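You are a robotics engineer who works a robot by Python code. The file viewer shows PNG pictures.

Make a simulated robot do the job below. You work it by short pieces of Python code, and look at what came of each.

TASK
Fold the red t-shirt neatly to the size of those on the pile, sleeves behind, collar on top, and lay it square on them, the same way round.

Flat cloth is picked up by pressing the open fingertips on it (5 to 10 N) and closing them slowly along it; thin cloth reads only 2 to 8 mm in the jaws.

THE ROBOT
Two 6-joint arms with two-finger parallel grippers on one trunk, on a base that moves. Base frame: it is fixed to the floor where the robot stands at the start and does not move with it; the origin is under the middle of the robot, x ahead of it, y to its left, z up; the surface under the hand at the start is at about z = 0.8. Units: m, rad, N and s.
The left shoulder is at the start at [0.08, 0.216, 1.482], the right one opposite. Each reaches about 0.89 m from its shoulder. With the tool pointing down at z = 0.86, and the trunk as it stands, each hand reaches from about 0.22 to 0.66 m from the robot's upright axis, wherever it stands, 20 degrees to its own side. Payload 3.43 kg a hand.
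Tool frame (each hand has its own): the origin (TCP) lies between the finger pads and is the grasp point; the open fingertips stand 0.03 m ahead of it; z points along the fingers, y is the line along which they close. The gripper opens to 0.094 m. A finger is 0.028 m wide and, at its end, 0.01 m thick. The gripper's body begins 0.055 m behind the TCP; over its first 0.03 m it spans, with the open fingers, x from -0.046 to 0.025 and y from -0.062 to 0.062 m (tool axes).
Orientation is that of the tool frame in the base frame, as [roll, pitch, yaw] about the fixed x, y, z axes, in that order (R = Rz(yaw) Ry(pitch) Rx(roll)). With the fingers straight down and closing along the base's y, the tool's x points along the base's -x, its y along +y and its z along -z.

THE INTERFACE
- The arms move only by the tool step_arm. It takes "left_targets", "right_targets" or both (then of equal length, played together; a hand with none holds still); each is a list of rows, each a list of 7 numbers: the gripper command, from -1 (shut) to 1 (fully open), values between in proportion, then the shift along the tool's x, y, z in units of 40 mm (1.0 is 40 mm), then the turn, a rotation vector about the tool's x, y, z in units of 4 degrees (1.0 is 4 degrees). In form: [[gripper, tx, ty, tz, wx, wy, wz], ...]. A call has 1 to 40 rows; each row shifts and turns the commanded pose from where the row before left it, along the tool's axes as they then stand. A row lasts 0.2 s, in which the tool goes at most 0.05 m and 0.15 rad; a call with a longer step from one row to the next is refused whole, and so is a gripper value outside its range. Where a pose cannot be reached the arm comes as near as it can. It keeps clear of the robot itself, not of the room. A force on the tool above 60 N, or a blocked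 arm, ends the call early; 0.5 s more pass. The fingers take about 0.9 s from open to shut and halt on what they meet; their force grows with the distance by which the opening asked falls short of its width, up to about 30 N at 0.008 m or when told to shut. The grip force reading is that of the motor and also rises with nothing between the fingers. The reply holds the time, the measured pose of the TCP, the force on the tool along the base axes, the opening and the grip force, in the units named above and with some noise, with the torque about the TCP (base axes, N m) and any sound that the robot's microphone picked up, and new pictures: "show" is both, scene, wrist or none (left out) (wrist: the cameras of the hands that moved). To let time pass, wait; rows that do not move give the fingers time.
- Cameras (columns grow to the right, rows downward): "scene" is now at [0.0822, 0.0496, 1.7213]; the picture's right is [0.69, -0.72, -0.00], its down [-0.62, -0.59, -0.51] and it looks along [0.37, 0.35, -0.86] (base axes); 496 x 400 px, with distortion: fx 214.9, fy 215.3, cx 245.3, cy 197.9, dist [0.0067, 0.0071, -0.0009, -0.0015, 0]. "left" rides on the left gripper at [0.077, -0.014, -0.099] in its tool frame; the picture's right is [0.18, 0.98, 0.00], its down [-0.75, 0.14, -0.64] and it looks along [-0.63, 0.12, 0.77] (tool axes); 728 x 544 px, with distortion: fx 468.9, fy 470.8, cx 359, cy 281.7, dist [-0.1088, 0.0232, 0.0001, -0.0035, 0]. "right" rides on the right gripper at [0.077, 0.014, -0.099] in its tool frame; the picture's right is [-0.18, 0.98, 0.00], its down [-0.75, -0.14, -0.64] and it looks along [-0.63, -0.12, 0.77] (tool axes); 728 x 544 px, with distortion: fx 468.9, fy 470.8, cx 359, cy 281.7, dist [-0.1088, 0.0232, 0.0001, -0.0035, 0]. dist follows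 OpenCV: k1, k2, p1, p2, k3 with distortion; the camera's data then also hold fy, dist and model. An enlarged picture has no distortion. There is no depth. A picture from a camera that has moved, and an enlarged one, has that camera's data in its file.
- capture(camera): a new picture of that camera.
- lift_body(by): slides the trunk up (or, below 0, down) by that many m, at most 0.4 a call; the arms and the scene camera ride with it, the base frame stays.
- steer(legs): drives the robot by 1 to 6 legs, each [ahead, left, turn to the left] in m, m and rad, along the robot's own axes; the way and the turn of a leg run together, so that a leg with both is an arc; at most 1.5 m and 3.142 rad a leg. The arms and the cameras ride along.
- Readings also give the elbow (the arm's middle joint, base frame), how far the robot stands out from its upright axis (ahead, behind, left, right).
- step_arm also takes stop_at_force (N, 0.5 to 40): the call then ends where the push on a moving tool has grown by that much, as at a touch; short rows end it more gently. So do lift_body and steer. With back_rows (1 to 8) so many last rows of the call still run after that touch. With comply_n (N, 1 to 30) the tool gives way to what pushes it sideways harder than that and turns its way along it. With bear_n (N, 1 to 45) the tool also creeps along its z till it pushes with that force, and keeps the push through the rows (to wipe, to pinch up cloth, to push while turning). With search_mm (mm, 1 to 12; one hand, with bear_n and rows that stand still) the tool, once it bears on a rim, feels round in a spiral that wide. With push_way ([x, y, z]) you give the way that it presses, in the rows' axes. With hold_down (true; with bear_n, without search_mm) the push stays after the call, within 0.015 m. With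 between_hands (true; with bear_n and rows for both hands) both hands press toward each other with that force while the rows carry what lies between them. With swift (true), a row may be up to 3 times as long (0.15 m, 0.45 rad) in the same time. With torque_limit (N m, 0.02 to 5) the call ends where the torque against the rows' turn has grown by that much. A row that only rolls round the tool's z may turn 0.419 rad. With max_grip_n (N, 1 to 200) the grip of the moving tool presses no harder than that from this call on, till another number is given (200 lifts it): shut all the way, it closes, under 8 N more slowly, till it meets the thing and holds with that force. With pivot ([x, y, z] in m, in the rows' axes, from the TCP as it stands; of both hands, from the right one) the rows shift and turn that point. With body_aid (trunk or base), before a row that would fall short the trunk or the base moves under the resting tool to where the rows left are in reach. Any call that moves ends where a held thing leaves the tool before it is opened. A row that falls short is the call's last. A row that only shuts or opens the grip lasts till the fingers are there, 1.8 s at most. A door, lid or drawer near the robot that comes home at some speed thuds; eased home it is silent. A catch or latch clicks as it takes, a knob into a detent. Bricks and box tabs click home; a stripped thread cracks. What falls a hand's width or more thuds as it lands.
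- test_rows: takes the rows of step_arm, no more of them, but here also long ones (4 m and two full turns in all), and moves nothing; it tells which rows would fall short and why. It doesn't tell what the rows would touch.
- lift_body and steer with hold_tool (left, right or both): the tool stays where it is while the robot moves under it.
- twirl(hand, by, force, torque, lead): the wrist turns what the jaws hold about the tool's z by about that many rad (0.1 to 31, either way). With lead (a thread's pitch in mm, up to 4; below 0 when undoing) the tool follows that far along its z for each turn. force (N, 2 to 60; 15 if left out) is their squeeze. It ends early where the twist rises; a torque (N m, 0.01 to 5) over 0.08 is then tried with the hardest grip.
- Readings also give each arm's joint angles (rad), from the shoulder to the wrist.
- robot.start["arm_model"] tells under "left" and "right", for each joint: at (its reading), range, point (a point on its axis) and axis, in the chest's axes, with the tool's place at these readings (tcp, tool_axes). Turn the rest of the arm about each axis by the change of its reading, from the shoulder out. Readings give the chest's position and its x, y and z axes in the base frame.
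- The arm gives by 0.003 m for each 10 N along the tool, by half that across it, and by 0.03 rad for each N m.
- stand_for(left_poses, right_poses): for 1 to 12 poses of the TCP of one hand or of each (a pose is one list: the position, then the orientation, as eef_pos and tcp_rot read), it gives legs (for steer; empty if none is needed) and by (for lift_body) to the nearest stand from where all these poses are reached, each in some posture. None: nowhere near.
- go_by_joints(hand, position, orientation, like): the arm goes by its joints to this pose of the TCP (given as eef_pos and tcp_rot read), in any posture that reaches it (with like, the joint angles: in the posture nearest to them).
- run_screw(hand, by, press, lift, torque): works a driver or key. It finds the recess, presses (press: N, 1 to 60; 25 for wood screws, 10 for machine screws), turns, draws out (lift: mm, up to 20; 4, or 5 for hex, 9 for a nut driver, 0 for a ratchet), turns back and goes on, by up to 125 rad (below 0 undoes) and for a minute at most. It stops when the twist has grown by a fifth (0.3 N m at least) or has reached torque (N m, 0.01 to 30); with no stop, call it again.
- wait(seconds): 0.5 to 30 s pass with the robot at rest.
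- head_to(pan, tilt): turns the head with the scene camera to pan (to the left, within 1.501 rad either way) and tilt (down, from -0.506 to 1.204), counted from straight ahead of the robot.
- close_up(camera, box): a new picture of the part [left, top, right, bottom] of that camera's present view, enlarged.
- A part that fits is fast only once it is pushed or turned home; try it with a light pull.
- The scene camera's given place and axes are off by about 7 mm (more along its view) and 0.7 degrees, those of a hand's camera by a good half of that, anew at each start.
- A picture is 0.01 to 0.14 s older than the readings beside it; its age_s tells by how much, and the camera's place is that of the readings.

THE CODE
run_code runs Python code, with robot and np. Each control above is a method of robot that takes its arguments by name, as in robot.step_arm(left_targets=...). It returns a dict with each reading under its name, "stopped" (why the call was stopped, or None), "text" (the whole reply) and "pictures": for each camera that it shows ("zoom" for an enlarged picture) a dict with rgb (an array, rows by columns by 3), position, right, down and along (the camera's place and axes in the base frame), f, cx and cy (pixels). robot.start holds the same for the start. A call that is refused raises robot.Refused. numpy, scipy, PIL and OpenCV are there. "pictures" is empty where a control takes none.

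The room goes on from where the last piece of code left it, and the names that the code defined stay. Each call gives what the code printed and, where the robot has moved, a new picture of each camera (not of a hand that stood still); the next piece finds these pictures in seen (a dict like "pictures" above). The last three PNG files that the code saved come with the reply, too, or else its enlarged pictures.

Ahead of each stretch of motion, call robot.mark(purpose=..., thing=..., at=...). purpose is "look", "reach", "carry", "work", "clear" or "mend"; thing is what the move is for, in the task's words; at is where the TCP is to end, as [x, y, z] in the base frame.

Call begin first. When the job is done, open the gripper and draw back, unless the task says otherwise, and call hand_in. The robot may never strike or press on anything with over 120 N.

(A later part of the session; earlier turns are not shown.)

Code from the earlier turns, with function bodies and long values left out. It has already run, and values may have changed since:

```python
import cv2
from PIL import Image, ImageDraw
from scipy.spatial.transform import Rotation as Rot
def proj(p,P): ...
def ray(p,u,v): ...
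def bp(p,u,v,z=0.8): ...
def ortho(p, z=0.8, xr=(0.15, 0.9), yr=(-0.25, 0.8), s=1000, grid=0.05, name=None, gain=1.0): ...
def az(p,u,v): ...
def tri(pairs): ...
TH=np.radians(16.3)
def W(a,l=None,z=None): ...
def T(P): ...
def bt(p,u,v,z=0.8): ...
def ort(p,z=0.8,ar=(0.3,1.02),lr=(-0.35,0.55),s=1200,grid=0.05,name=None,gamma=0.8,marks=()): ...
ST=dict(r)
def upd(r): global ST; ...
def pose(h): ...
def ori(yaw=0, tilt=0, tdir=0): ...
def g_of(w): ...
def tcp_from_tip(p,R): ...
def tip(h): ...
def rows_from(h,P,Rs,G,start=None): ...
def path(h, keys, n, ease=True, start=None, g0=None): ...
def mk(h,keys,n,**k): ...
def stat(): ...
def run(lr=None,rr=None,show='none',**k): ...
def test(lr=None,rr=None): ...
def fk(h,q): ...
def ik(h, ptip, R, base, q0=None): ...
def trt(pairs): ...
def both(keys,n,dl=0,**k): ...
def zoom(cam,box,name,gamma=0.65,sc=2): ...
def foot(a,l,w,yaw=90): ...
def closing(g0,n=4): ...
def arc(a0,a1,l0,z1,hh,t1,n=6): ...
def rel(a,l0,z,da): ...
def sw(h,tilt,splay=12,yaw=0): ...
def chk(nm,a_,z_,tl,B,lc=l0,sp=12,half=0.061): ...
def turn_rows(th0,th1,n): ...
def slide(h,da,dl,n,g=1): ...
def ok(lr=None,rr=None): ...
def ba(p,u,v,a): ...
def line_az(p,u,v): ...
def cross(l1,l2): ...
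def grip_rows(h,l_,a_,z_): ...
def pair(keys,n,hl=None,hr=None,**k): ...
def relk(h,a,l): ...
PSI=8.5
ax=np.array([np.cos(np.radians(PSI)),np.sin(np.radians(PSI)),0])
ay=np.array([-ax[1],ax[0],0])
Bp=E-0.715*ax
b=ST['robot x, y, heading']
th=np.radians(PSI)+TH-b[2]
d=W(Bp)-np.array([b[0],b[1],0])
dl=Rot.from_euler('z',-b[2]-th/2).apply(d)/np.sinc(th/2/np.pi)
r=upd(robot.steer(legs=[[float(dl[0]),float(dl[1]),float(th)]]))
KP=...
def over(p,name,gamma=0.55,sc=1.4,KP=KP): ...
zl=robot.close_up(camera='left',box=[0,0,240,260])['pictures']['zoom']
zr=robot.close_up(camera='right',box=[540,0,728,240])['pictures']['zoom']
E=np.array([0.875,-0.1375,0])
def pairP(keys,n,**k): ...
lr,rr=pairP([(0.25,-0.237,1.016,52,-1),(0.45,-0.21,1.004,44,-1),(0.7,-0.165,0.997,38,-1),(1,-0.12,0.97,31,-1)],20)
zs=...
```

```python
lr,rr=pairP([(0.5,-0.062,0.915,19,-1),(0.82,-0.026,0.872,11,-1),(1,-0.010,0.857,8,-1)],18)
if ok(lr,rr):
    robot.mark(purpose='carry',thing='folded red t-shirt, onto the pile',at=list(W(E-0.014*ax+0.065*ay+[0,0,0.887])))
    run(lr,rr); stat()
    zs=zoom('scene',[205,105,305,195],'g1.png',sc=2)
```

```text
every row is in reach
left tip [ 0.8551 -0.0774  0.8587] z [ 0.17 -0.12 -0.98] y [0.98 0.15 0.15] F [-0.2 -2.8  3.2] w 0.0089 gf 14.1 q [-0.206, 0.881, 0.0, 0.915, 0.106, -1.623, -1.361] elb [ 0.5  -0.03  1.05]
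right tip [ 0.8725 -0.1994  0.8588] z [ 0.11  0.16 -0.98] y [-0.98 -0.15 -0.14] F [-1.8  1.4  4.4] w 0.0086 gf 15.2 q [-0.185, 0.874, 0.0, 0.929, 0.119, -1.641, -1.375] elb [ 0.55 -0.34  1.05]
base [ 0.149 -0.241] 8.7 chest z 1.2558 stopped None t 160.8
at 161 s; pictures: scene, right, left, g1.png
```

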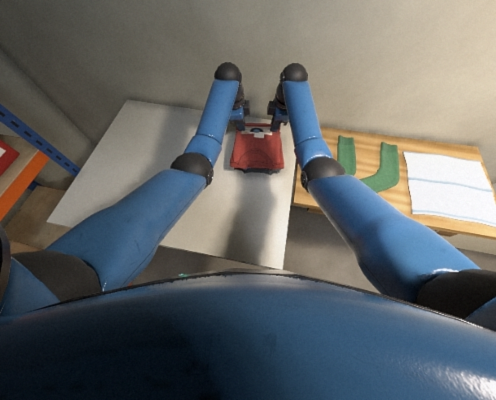

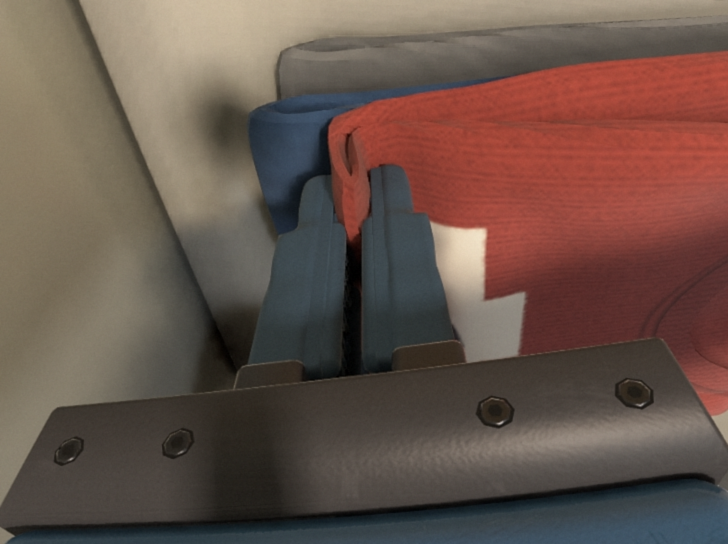

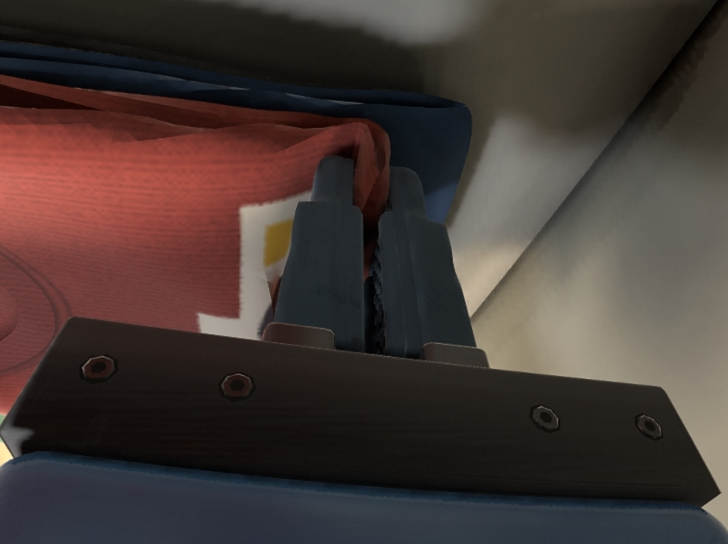

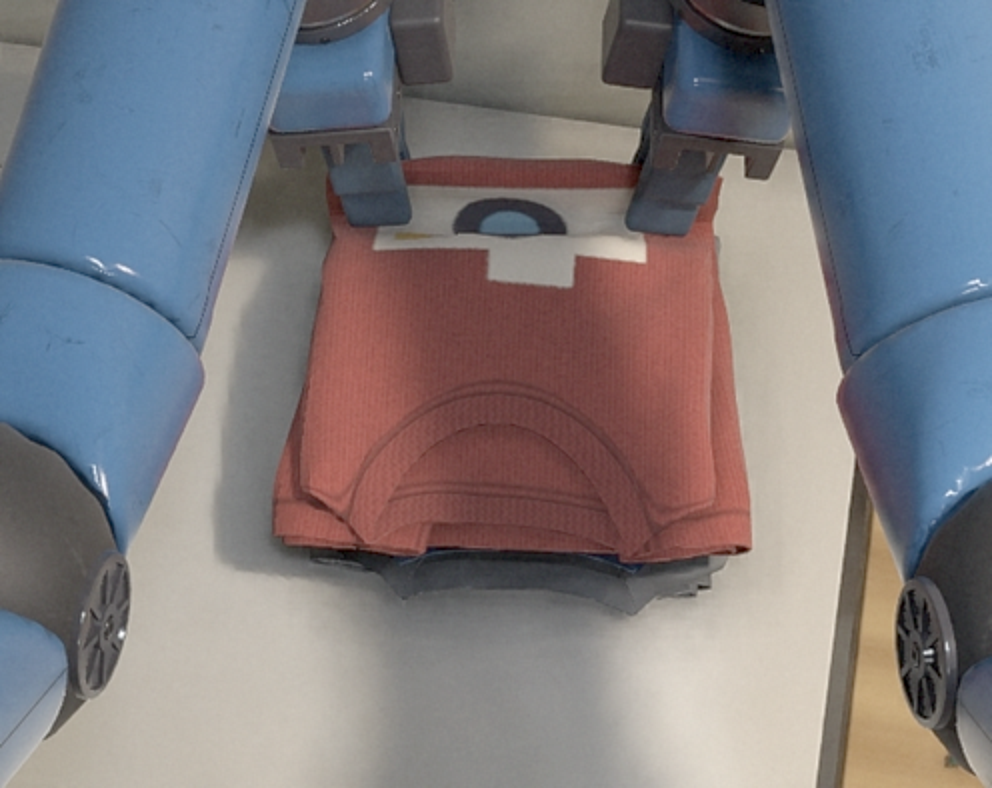

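```python
lr,rr=pairP([(1,0.001,0.863,8,-1)],4)
if ok(lr,rr):
    robot.mark(purpose='carry',thing='folded red t-shirt, onto the pile',at=list(W(E-0.003*ax+0.065*ay+[0,0,0.893])))
    run(lr,rr); stat()
    zs=zoom('scene',[205,105,305,195],'g2.png',sc=2)
    g8=g_of(0.026); o=[[g8,0,0,0,0,0,0]]
    lr,rr=pairP([(0.45,0.038,0.868,15,g8),(0.65,0.046,0.888,20,g_of(0.034)),(1,0.015,0.95,32,g_of(0.05))],16,g0=g8)
    lr=o+lr; rr=o+rr
    if ok(lr,rr):
        robot.mark(purpose='clear',thing='folded red t-shirt',at=list(W(E+0.065*ay+[0,0,0.975])))
        run(lr,rr); stat()
        zs=zoom('scene',[205,105,305,195],'g1.png',sc=2)
```

```text
every row is in reach
left tip [ 0.8672 -0.077   0.8623] z [ 0.15 -0.11 -0.98] y [0.98 0.15 0.14] F [-0.7 -2.1  0.3] w 0.0086 gf 13.1 q [-0.208, 0.946, 0.0, 0.801, 0.099, -1.585, -1.367] elb [ 0.51 -0.03  1.07]
right tip [ 0.8858 -0.1975  0.8616] z [ 0.11  0.16 -0.98] y [-0.98 -0.15 -0.14] F [-3.1 -0.7  0.8] w 0.0085 gf 14.7 q [-0.185, 0.934, 0.0, 0.822, 0.11, -1.597, -1.384] elb [ 0.56 -0.34  1.07]
base [ 0.15  -0.241] 8.7 chest z 1.2557 stopped None t 162.0
every row is in reach
left tip [ 0.8819 -0.0742  0.9486] z [ 0.53 -0.06 -0.84] y [0.84 0.13 0.52] F [ 1.3 -1.4 -1. ] w 0.0506 gf 0.1 q [-0.23, 0.737, 0.0, 1.388, 0.019, -1.555, -1.379] elb [ 0.47 -0.04  1.01]
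right tip [ 0.8994 -0.1962  0.9492] z [ 0.5   0.21 -0.84] y [-0.84 -0.12 -0.53] F [ 0.2 -1.   0.7] w 0.0506 gf 0.1 q [-0.209, 0.721, 0.0, 1.415, 0.021, -1.564, -1.386] elb [ 0.51 -0.35  1.01]
base [ 0.149 -0.241] 8.7 chest z 1.2558 stopped None t 170.8
at 171 s; pictures: scene, right, left, g2.png, g1.png
```

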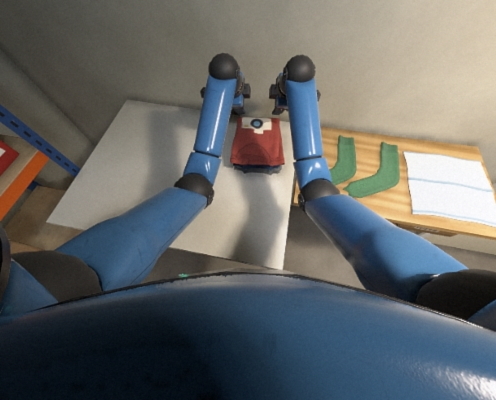

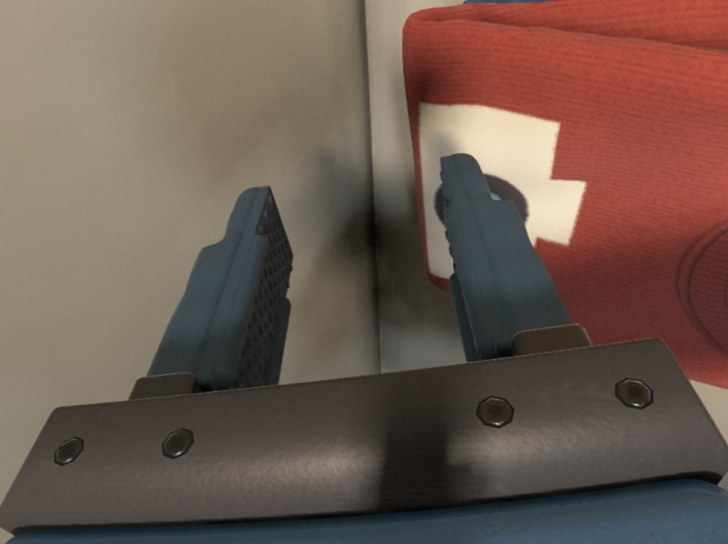

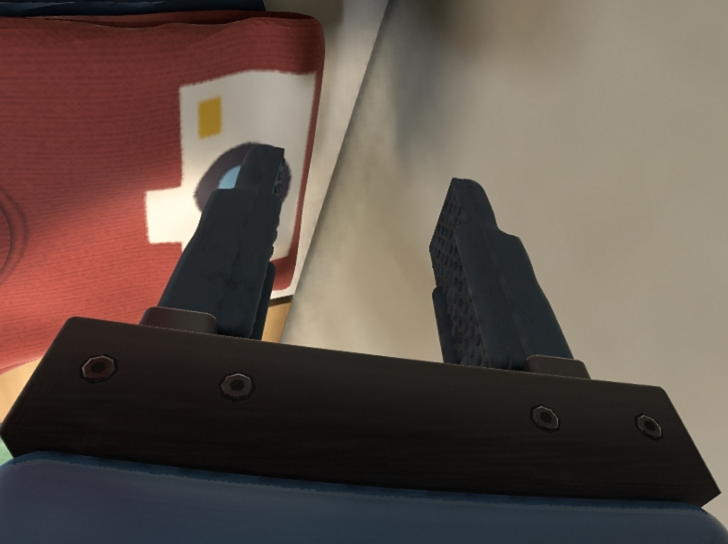

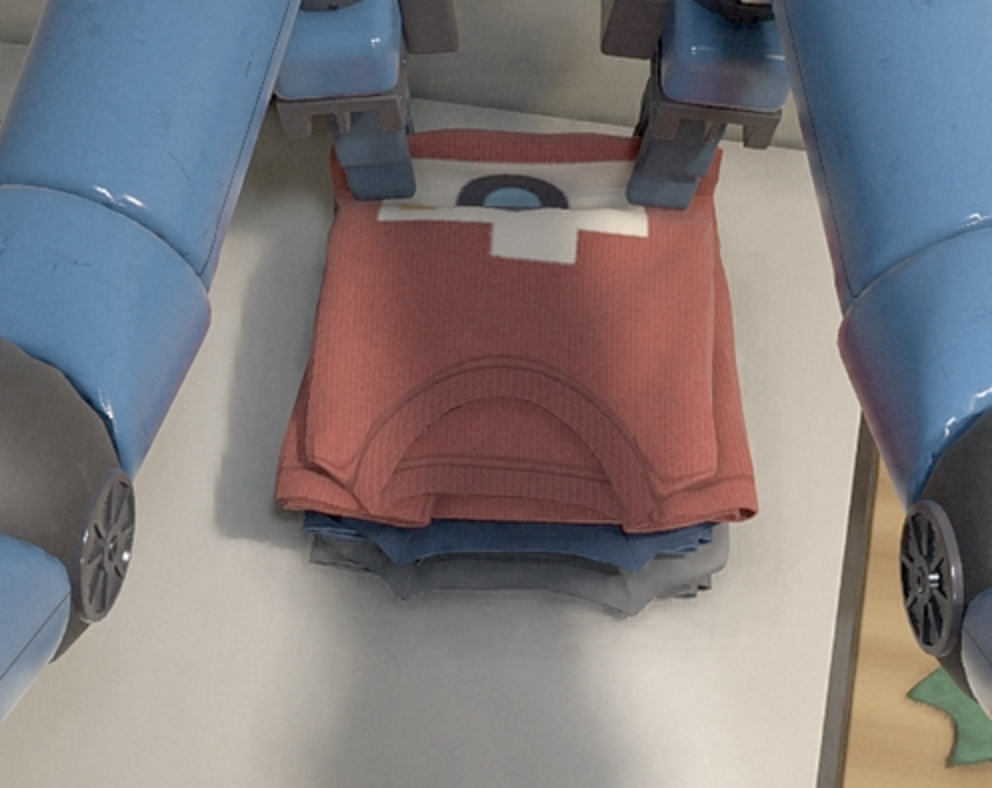

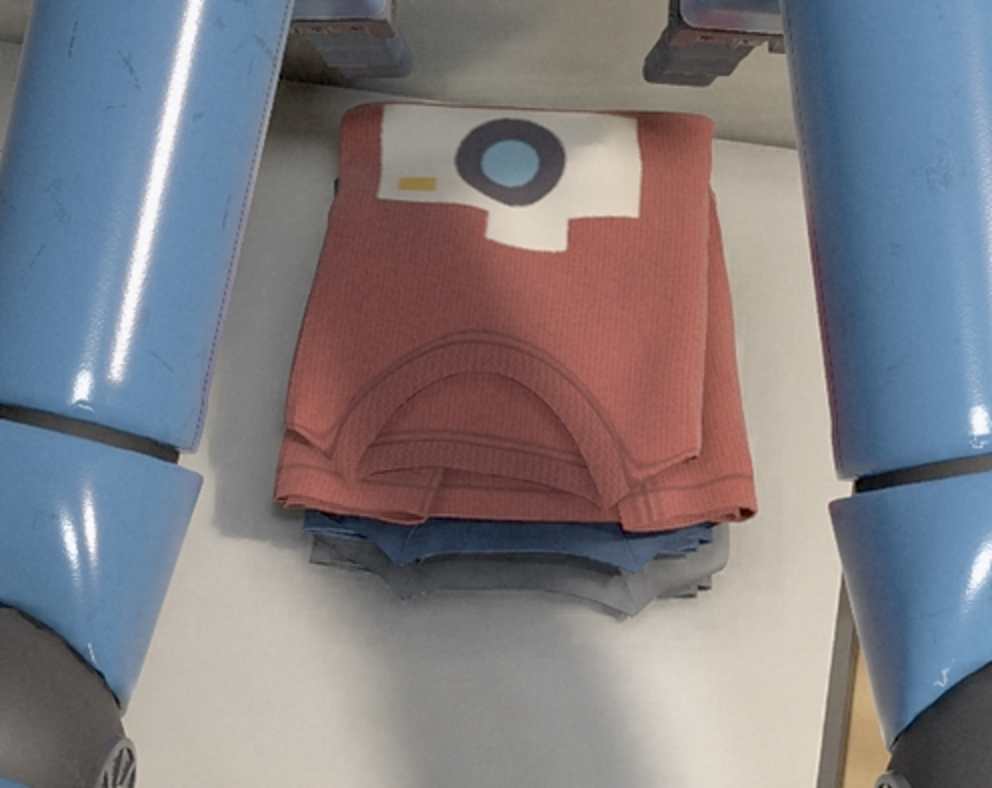

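```python
P18=dict(seen); Z18=zs
zl=zoom('left',[100,0,400,300],'g1.png',gamma=0.55,sc=1.4)
zr=zoom('right',[380,0,728,400],'g2.png',gamma=0.6,sc=1.4)
L_,R2=P18['left'],P18['right']
def Pc(X): # pile frame
    d=np.asarray(X)-E; return np.array([d@ax,d@ay,X[2]]).round(4)
for nm,pr in {'print near L':[(L_,181,87),(Z18,377/2,199/2)],'print near R':[(R2,559,122),(Z18,639/2,217/2)],'tab L':[(L_,144,193),(Z18,485/2,239/2)],'tab R':[(R2,586,182),(Z18,566/2,251/2),(L_,150,241)],'print far L':[(L_,315,73),(Z18,384/2,105/2),(R2,430,274)],'print far R':[(R2,420,103),(Z18,637/2,116/2),(L_,295,262)],'yellow':[(L_,210,117),(Z18,417/2,184/2)]}.items():
    X,e=trt(pr); print(nm,Pc(X),e)
print('LR only: tab R',Pc(trt([(R2,586,182),(L_,150,241)])[0]),'tab L',Pc(trt([(R2,570,245),(L_,144,193)])[0]))
```

```text
print near L [-0.0117  0.0584  0.8605] [array([6.1, 6.8]), array([-2.6,  2.8])]
print near R [-0.0301 -0.0591  0.8781] [array([-0. , -0.1]), array([0.1, 0. ])]
tab L [-0.0322  0.0091  0.8596] [array([5.9, 5.1]), array([-2.4,  3.1])]
tab R [-0.0375 -0.0235  0.8596] [array([-8.2, -6.4]), array([-6.2,  3.1]), array([-1.8,  9.9])]
print far L [0.0412 0.0612 0.8668] [array([-3.2,  9.8]), array([-5.8,  1.5]), array([-4., -3.])]
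print far R [ 0.0387 -0.055   0.8679] [array([-12.7,  -3.9]), array([-4.7,  1.9]), array([-6.8,  4. ])]
yellow [0.001  0.0411 0.8572] [array([6.3, 6.4]), array([-2.6,  3.3])]
LR only: tab R [-0.0382 -0.0191  0.8573] tab L [-0.0373  0.0155  0.8629]
at 171 s; pictures: g1.png, g2.png
```

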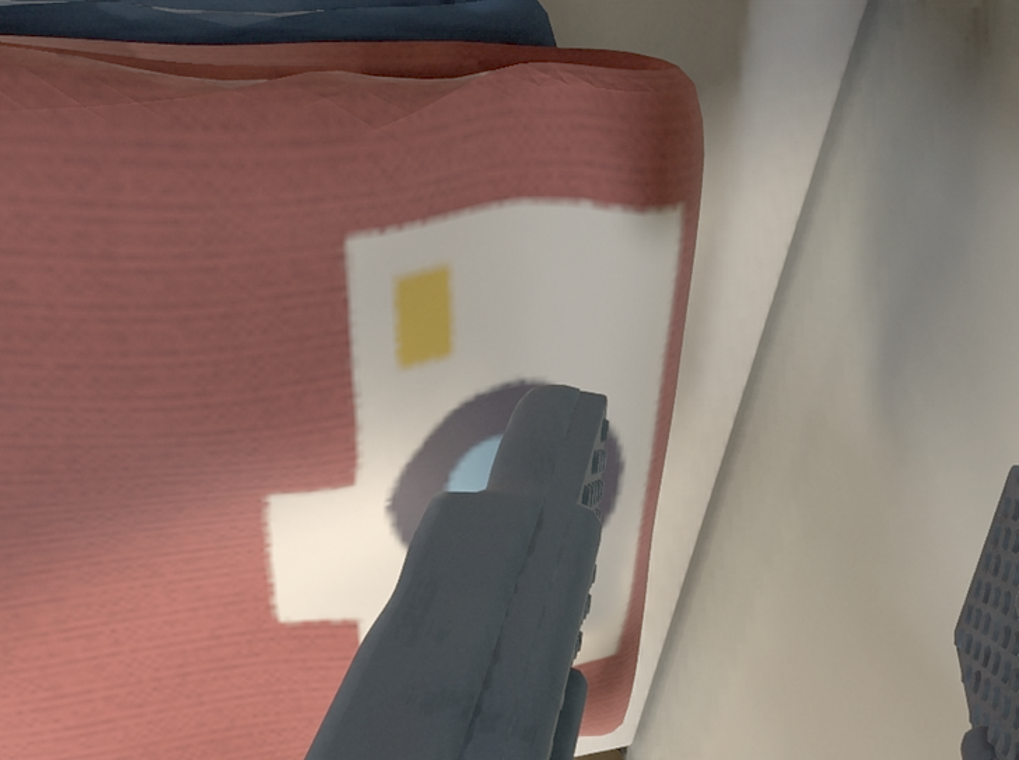

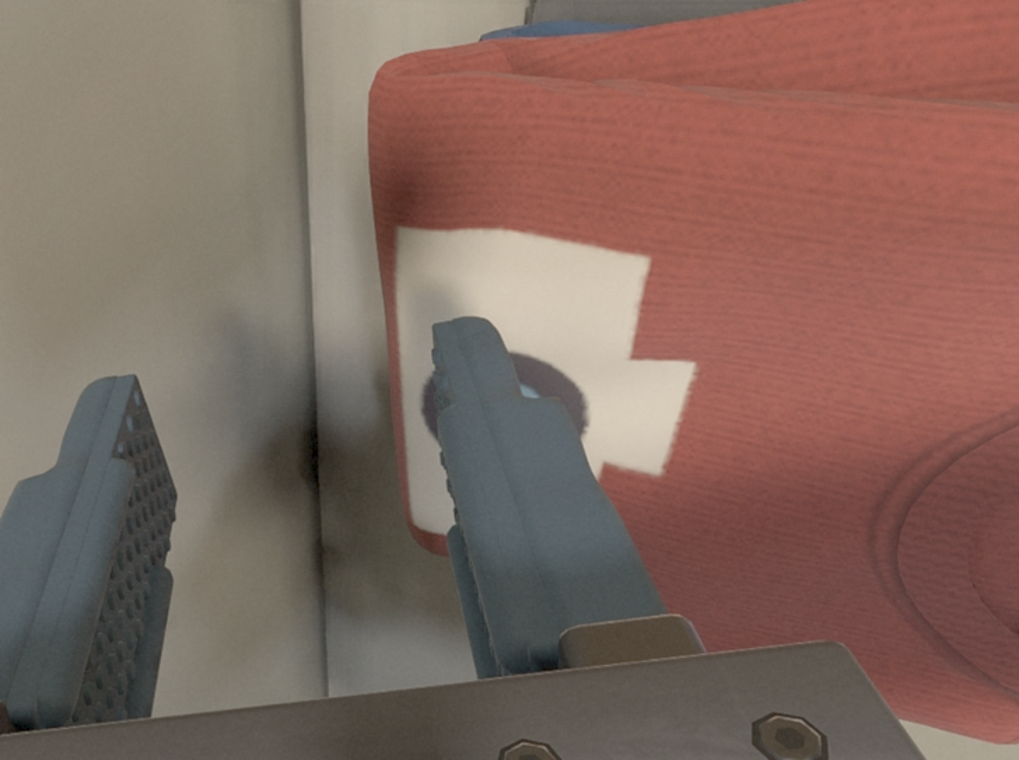

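```python
def fixs(p):
    q=dict(p); k=p['f']/214.9; q['cx']=p['cx']+2.75*k; q['cy']=p['cy']-1.1*k; return q
Zf=fixs(Z18)
def report(Zf,pts):
    for k,(u,v,z) in pts.items(): print('%-12s'%k,Pc(bt(Zf,u/2,v/2,z)))
report(Zf,{'blue tipL':(402,564,0.83),'blue tipR':(636,572,0.829),'blue hemL':(304,528,0.824),'grey hemL':(310,560,0.805),'grey R':(728,545,0.815),
 'hem L':(276,498,0.842),'hem R':(757,512,0.842),'hem mid':(530,520,0.84),'sh L':(287,428,0.858),'sh R':(701,455,0.858),'tip L':(352,480,0.856),'tip R':(612,508,0.856),'far L':(343,110,0.865),'far R':(713,120,0.865),'side R low':(735,330,0.845),'side L':(310,300,0.855)})
for k,X in KP.items(): print(k,Pc(X))
for nm,p,uv,z in [('L red corner',zl,(690,70),0.856),('L red nose',zl,(703,160),0.858),('L blue corner',zl,(553,30),0.828),('R red corner',zr,(378,68),0.856),('R red nose',zr,(369,130),0.858),('R blue',zr,(482,38),0.83),('R low side',zr,(800,3),0.845),('R top side',zr,(1000,103),0.86),('L top side',zl,(20,55),0.86),('L low side',zl,(20,36),0.845)]:
    print(nm,Pc(bt(p,uv[0]/1.4,uv[1]/1.4,z)))
```

```text
blue tipL    [-0.1882  0.0453  0.83  ]
blue tipR    [-0.1863 -0.0527  0.829 ]
blue hemL    [-0.168   0.0885  0.824 ]
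grey hemL    [-0.1713  0.0868  0.805 ]
grey R       [-0.1608 -0.0935  0.815 ]
hem L        [-0.166   0.0993  0.842 ]
hem R        [-0.1624 -0.1019  0.842 ]
hem mid      [-0.1701 -0.0074  0.84  ]
sh L         [-0.1417  0.0957  0.858 ]
sh R         [-0.1465 -0.0767  0.858 ]
tip L        [-0.1654  0.0669  0.856 ]
tip R        [-0.1738 -0.0403  0.856 ]
far L        [0.0344 0.0852 0.865 ]
far R        [ 0.0371 -0.0832  0.865 ]
side R low   [-0.0677 -0.094   0.845 ]
side L       [-0.0695  0.0923  0.855 ]
bL [-0.1891  0.0462  0.8297]
bR [-0.1887 -0.0529  0.829 ]
hemL [-0.168   0.09    0.8239]
gL [-0.1915  0.0453  0.8079]
farL [0.0252 0.0877 0.83  ]
farR [ 0.028  -0.0836  0.83  ]
shR [-0.1603 -0.0913  0.83  ]
tblNR [-0.5301 -0.0901  0.8   ]
tblFR [ 0.0798 -0.1833  0.8   ]
L red corner [0.0472 0.0845 0.856 ]
L red nose [0.0508 0.0699 0.858 ]
L blue corner [0.0337 0.0807 0.828 ]
R red corner [ 0.0401 -0.0867  0.856 ]
R red nose [ 0.0433 -0.0732  0.858 ]
R blue [ 0.0247 -0.0838  0.83  ]
R low side [-0.0442 -0.0939  0.845 ]
R top side [-0.079  -0.0827  0.86  ]
L top side [-0.0522  0.0886  0.86  ]
L low side [-0.0512  0.0854  0.845 ]
at 171 s; pictures: none, as the robot has not moved
```

```python
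def PP(s,t,z): return E+s*ax+t*ay+np.array([0,0,z])
g9=g_of(0.018)
lr=mk('left',[(0.55,PP(-0.08,0.066,0.905),sw('left',17,6,PSI),g9),(1,PP(-0.112,0.068,0.856),sw('left',3,5,PSI),g9)],12)
rr=mk('right',[(0.55,PP(-0.08,-0.057,0.905),sw('right',17,6,PSI),g9),(1,PP(-0.116,-0.056,0.856),sw('right',3,5,PSI),g9)],12)
if ok(lr,rr):
    robot.mark(purpose='mend',thing='folded red t-shirt, upper half',at=list(W(PP(-0.113,0.07,0.88))))
    run(lr,rr); stat()
    s0=[[g9,0,0,0,0,0,0]]
    r=run(s0*8,s0*8,bear_n=2.5); stat()
    zs=zoom('scene',[205,105,305,195],'g1.png',sc=2)
```

```text
every row is in reach
left tip [ 0.7545 -0.0867  0.8564] z [ 0.07 -0.08 -0.99] y [0.99 0.15 0.05] F [ 1.3 -0.2  1. ] w 0.0176 gf 0.1 q [-0.246, 0.625, 0.0, 1.401, 0.082, -1.95, -1.295] elb [ 0.44 -0.04  0.98]
right tip [ 0.7685 -0.2101  0.8559] z [ 0.04  0.09 -0.99] y [-0.99 -0.15 -0.05] F [0.7 0.9 1.3] w 0.0182 gf 0.0 q [-0.25, 0.613, 0.0, 1.424, 0.075, -1.96, -1.29] elb [ 0.48 -0.35  0.98]
base [ 0.149 -0.241] 8.7 chest z 1.2558 stopped None t 173.5
left tip [ 0.7546 -0.0865  0.8539] z [ 0.07 -0.08 -0.99] y [0.99 0.15 0.06] F [0.9 0.  1.7] w 0.0176 gf 0.2 q [-0.246, 0.623, 0.0, 1.398, 0.082, -1.943, -1.297] elb [ 0.44 -0.04  0.98]
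right tip [ 0.7687 -0.21    0.8551] z [ 0.04  0.09 -0.99] y [-0.99 -0.15 -0.06] F [0.3 0.1 2.1] w 0.0182 gf 0.0 q [-0.25, 0.611, 0.0, 1.422, 0.075, -1.957, -1.292] elb [ 0.48 -0.35  0.98]
base [ 0.149 -0.241] 8.7 chest z 1.2558 stopped None t 175.4
at 175 s; pictures: scene, right, left, g1.png
```

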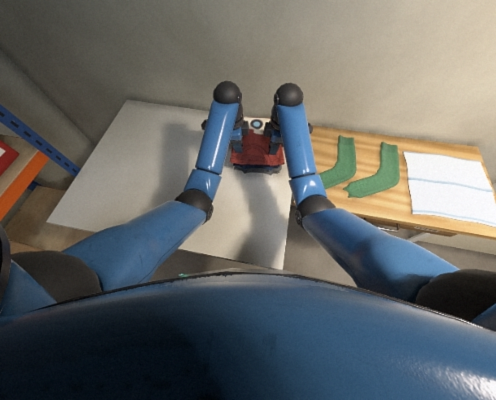

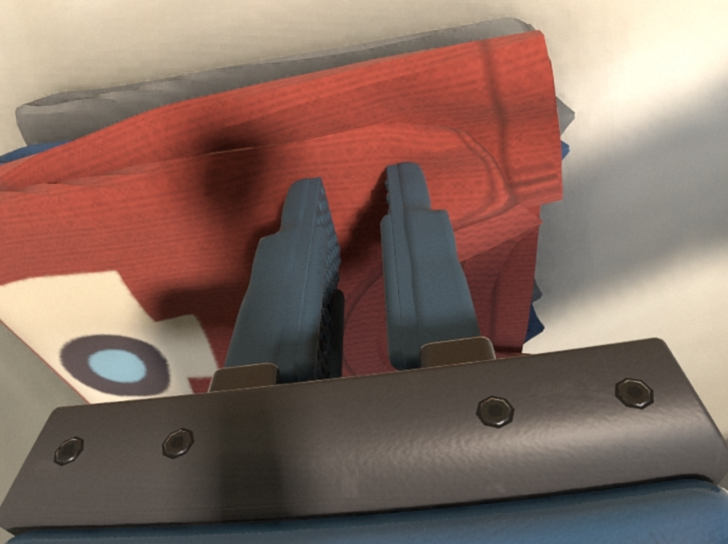

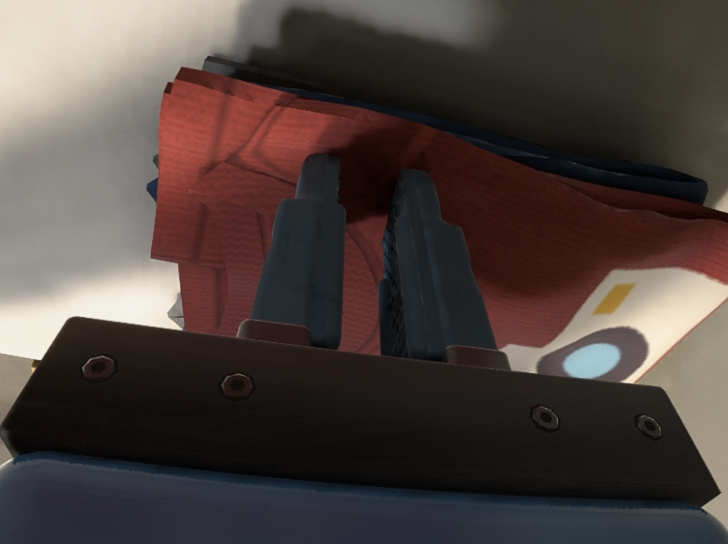

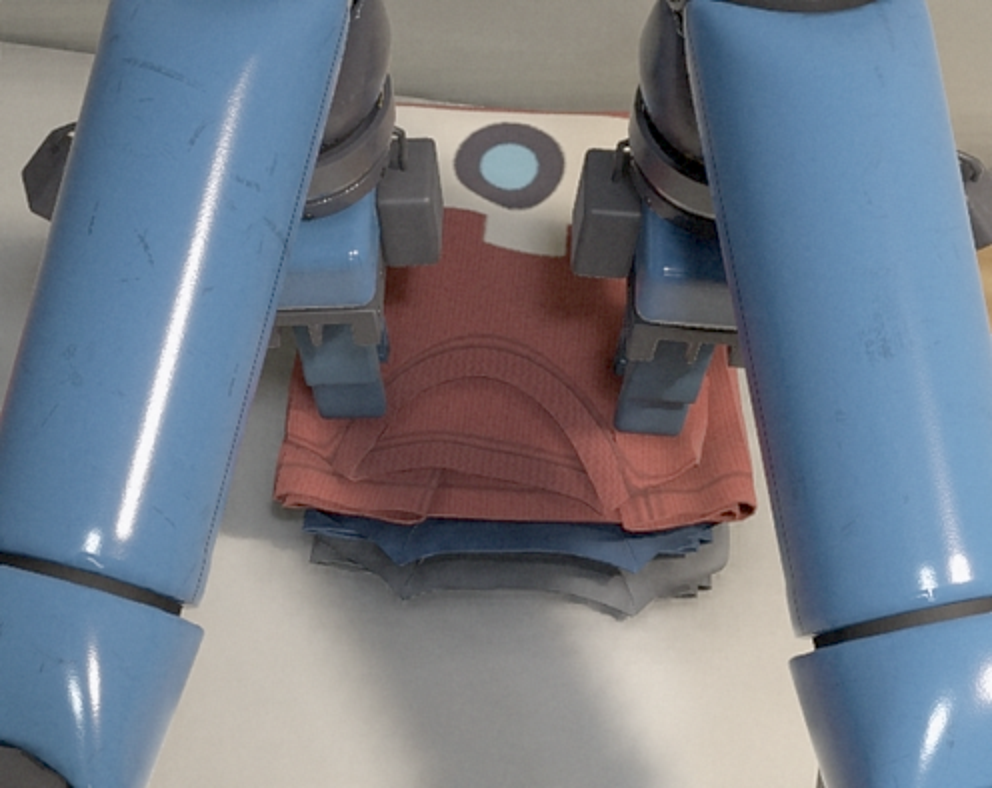

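```python
def shift(h,d,n,g):
    p,R=pose(h); t=(1-np.cos(np.pi*np.arange(1,n+1)/n))/2
    return rows_from(h,[p+np.asarray(d)*x for x in t],[R]*n,[g]*n)
robot.mark(purpose='mend',thing='folded red t-shirt, upper half',at=list(W(PP(-0.128,0.063,0.884))))
run(shift('left',-0.015*ax-0.006*ay+[0,0,-0.0005],6,g9),shift('right',-0.011*ax-0.0055*ay+[0,0,-0.0005],6,g9)); stat()
zs=zoom('scene',[205,105,305,195],'g1.png',sc=2)
```

```text
left tip [ 0.7408 -0.0947  0.8532] z [ 0.07 -0.08 -0.99] y [0.99 0.15 0.06] F [ 1.9 -0.6  1.9] w 0.0176 gf 0.3 q [-0.264, 0.585, 0.0, 1.463, 0.08, -1.967, -1.278] elb [ 0.43 -0.04  0.97]
right tip [ 0.759  -0.2168  0.8535] z [ 0.04  0.09 -0.99] y [-0.99 -0.15 -0.06] F [0.9 1.7 1.5] w 0.0184 gf 0.0 q [-0.244, 0.578, 0.0, 1.478, 0.077, -1.979, -1.293] elb [ 0.47 -0.35  0.97]
base [ 0.149 -0.241] 8.7 chest z 1.2558 stopped None t 177.0
at 177 s; pictures: scene, right, left, g1.png
```

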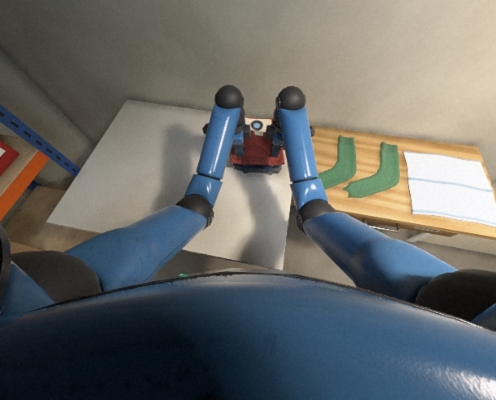

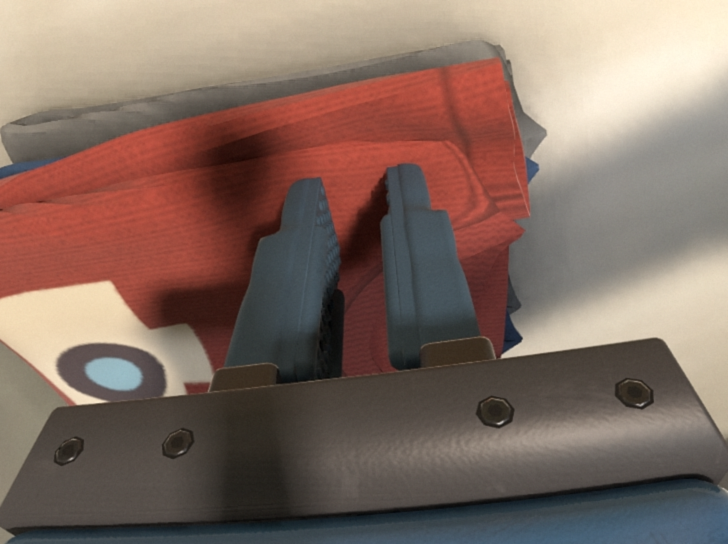

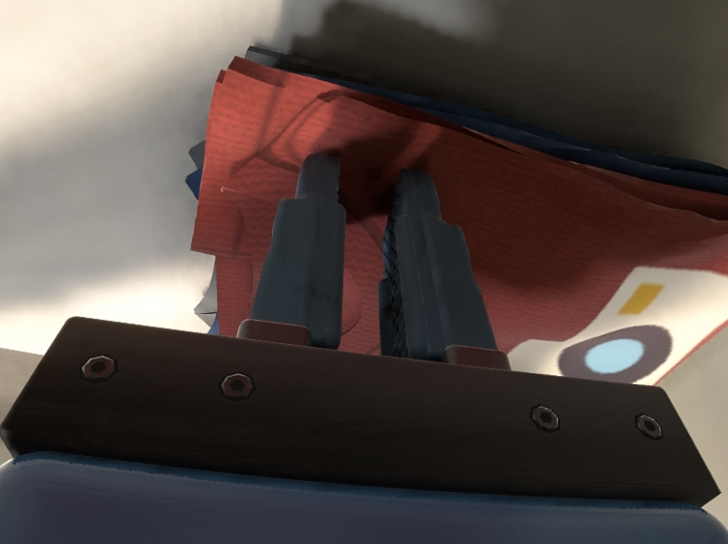

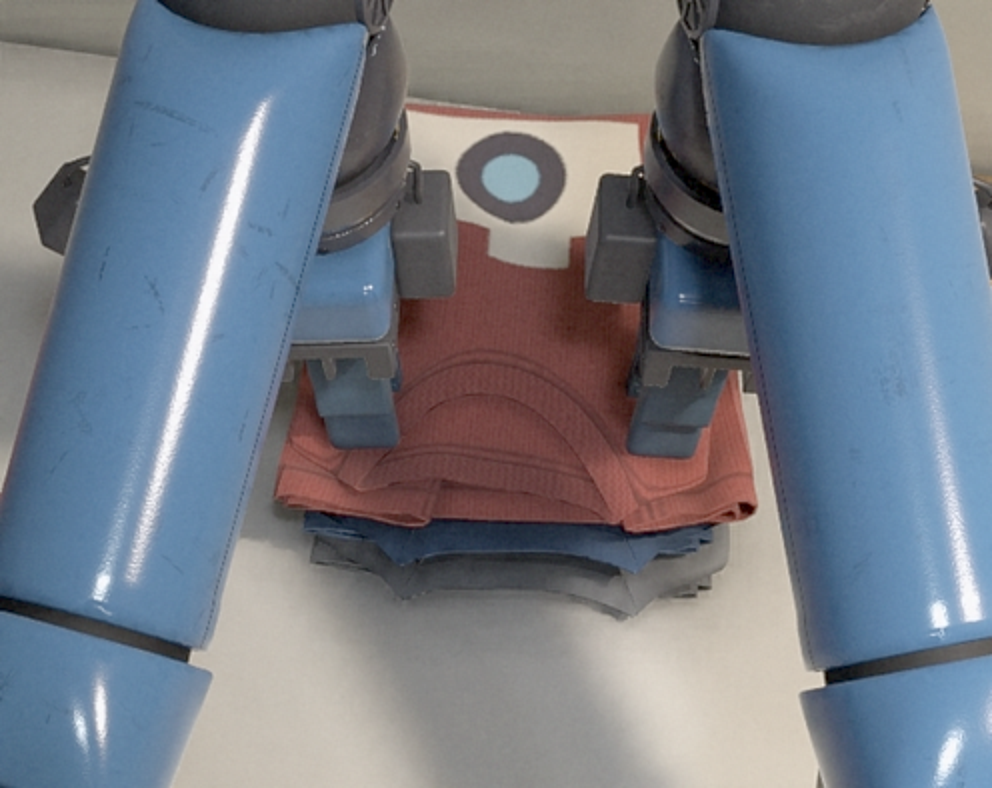

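```python
zl=zoom('left',[170,30,430,290],'g1.png',gamma=0.5,sc=1.4)
zr=zoom('right',[330,30,590,290],'g2.png',gamma=0.6,sc=1.4)
zs=zoom('scene',[228,140,288,180],'g3.png',sc=2)
```

```text
at 177 s; pictures: g1.png, g2.png, g3.png
```

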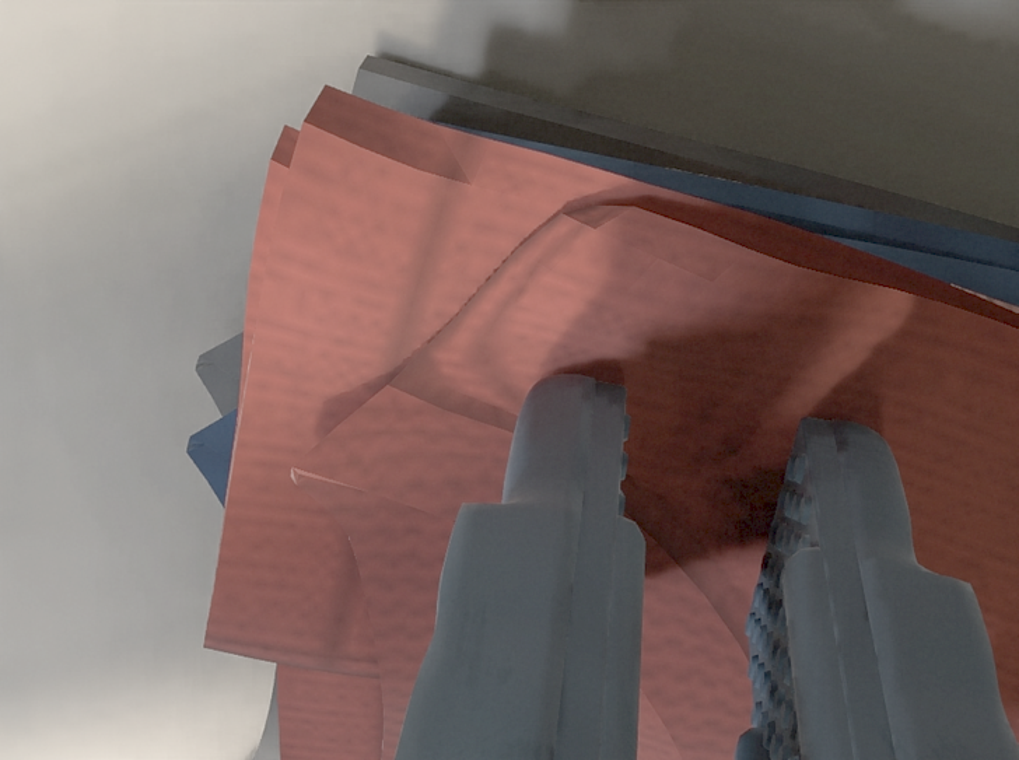

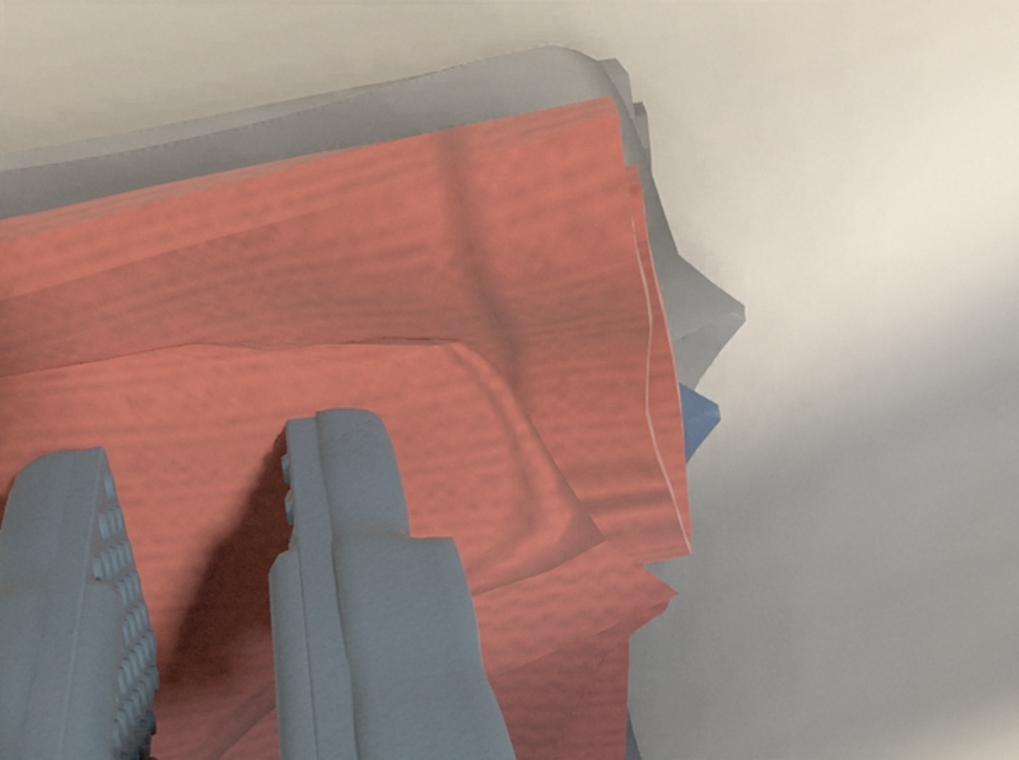

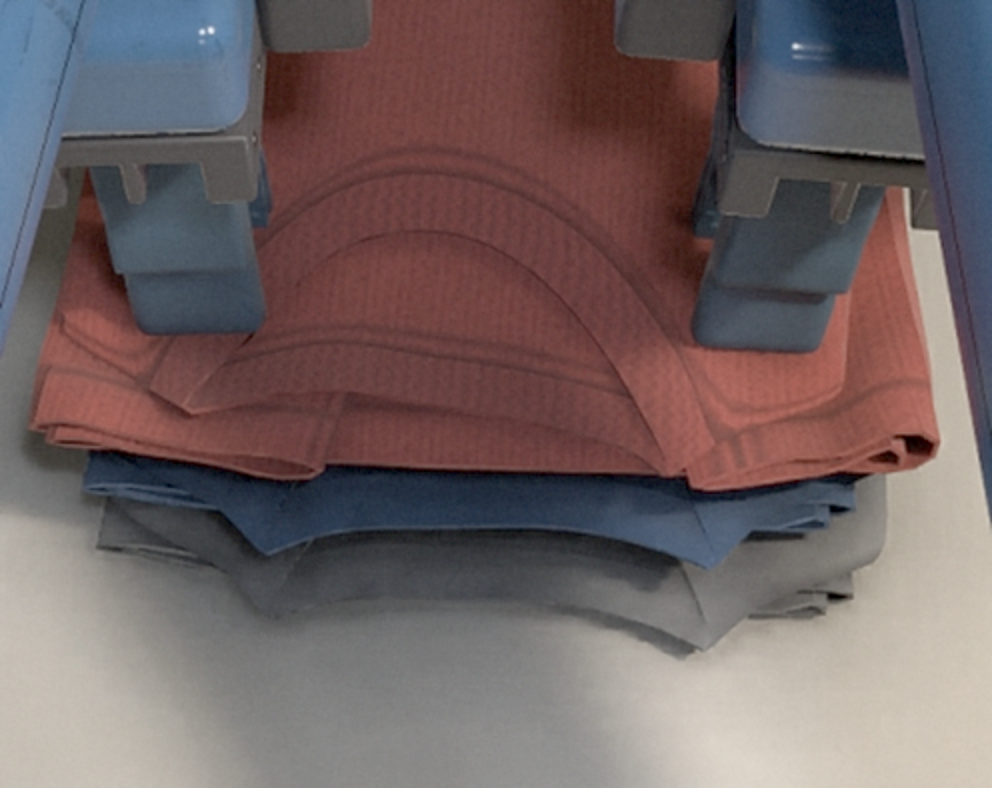

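```python
robot.mark(purpose='mend',thing='folded red t-shirt, upper half',at=list(W(PP(-0.141,0.06,0.882))))
def shift2(h,d,dz,n,g):
    p,R=pose(h); t=(1-np.cos(np.pi*np.arange(1,n+1)/n))/2
    return rows_from(h,[p+[0,0,dz]]+[p+[0,0,dz]+np.asarray(d)*x for x in t],[R]*(n+1),[g]*(n+1))
lr=shift2('left',-0.014*ax-0.004*ay,-0.0015,6,g9); rr=shift2('right',-0.007*ax-0.0035*ay,-0.001,6,g9)
if ok(lr,rr):
    run(lr,rr); stat()
    zs=zoom('scene',[205,105,305,195],'g1.png',sc=2)
```

```text
every row is in reach
left tip [ 0.7273 -0.1011  0.8522] z [ 0.07 -0.08 -0.99] y [0.99 0.15 0.06] F [ 2.7 -0.7  2. ] w 0.0176 gf 0.0 q [-0.279, 0.552, 0.0, 1.52, 0.08, -1.99, -1.262] elb [ 0.42 -0.04  0.97]
right tip [ 0.7523 -0.2216  0.8527] z [ 0.04  0.09 -0.99] y [-0.99 -0.15 -0.06] F [1.6 1.9 1.6] w 0.0184 gf 0.0 q [-0.241, 0.555, 0.0, 1.513, 0.077, -1.991, -1.297] elb [ 0.47 -0.36  0.97]
base [ 0.149 -0.241] 8.7 chest z 1.2558 stopped None t 179.1
at 179 s; pictures: scene, right, left, g1.png
```

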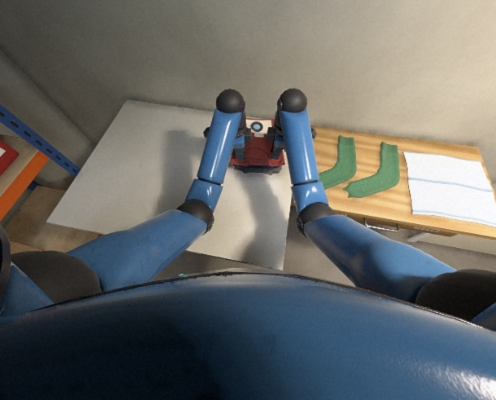

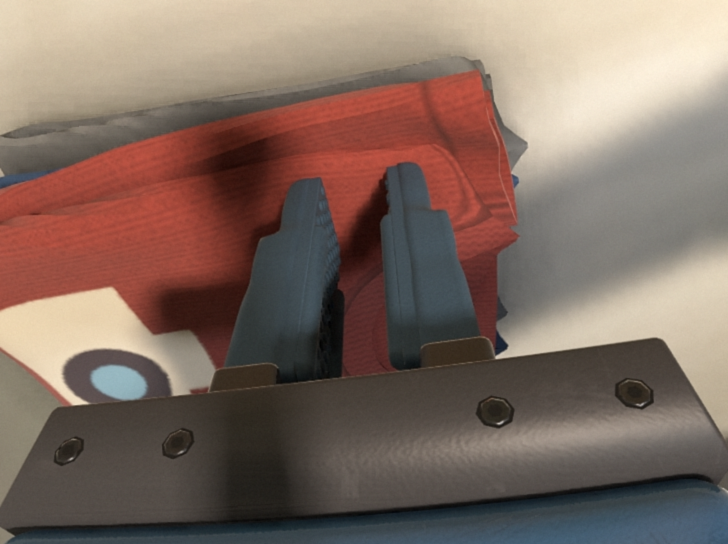

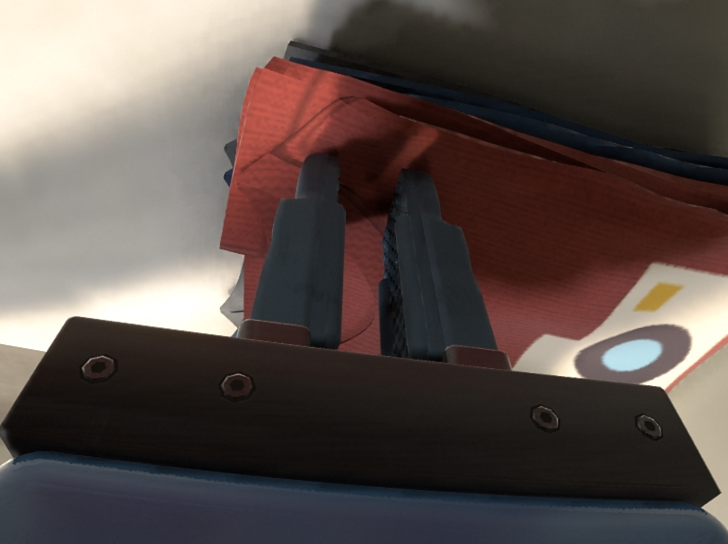

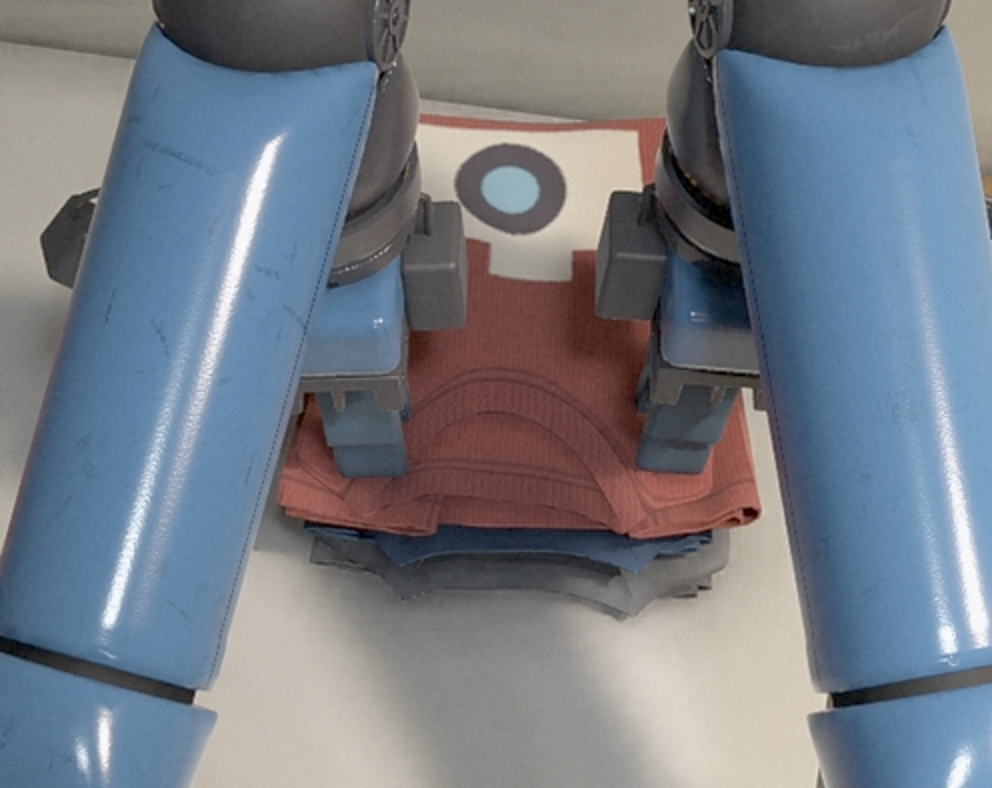

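```python
tl,tr_=tip('left'),tip('right')
lr=mk('left',[(0.35,tl+[0,0,0.022],sw('left',7,5,PSI),g9),(1,PP(-0.135,0.135,0.89),sw('left',12,10,PSI),g9)],9)
rr=mk('right',[(0.35,tr_+[0,0,0.022],sw('right',7,5,PSI),g9),(1,PP(-0.135,-0.137,0.89),sw('right',12,10,PSI),g9)],9)
if ok(lr,rr):
    robot.mark(purpose='clear',thing='folded red t-shirt',at=list(W(PP(-0.141,0.14,0.919))))
    run(lr,rr); stat()
    Z19=zoom('scene',[205,105,305,195],'g1.png',sc=2)
```

```text
every row is in reach
left tip [ 0.722  -0.0245  0.8893] z [ 0.22 -0.14 -0.97] y [0.97 0.14 0.2 ] F [ 0.9 -2.5  0.6] w 0.0176 gf 0.0 q [-0.099, 0.478, 0.0, 1.754, 0.168, -2.007, -1.407] elb [ 0.4  -0.01  0.95]
right tip [ 0.7617 -0.2932  0.8891] z [ 0.17  0.2  -0.96] y [-0.97 -0.15 -0.2 ] F [1.1 0.5 1. ] w 0.0184 gf 0.0 q [-0.066, 0.469, 0.0, 1.766, 0.178, -2.012, -1.426] elb [ 0.45 -0.4   0.95]
base [ 0.149 -0.241] 8.7 chest z 1.2558 stopped None t 181.3
at 181 s; pictures: scene, right, left, g1.png
```

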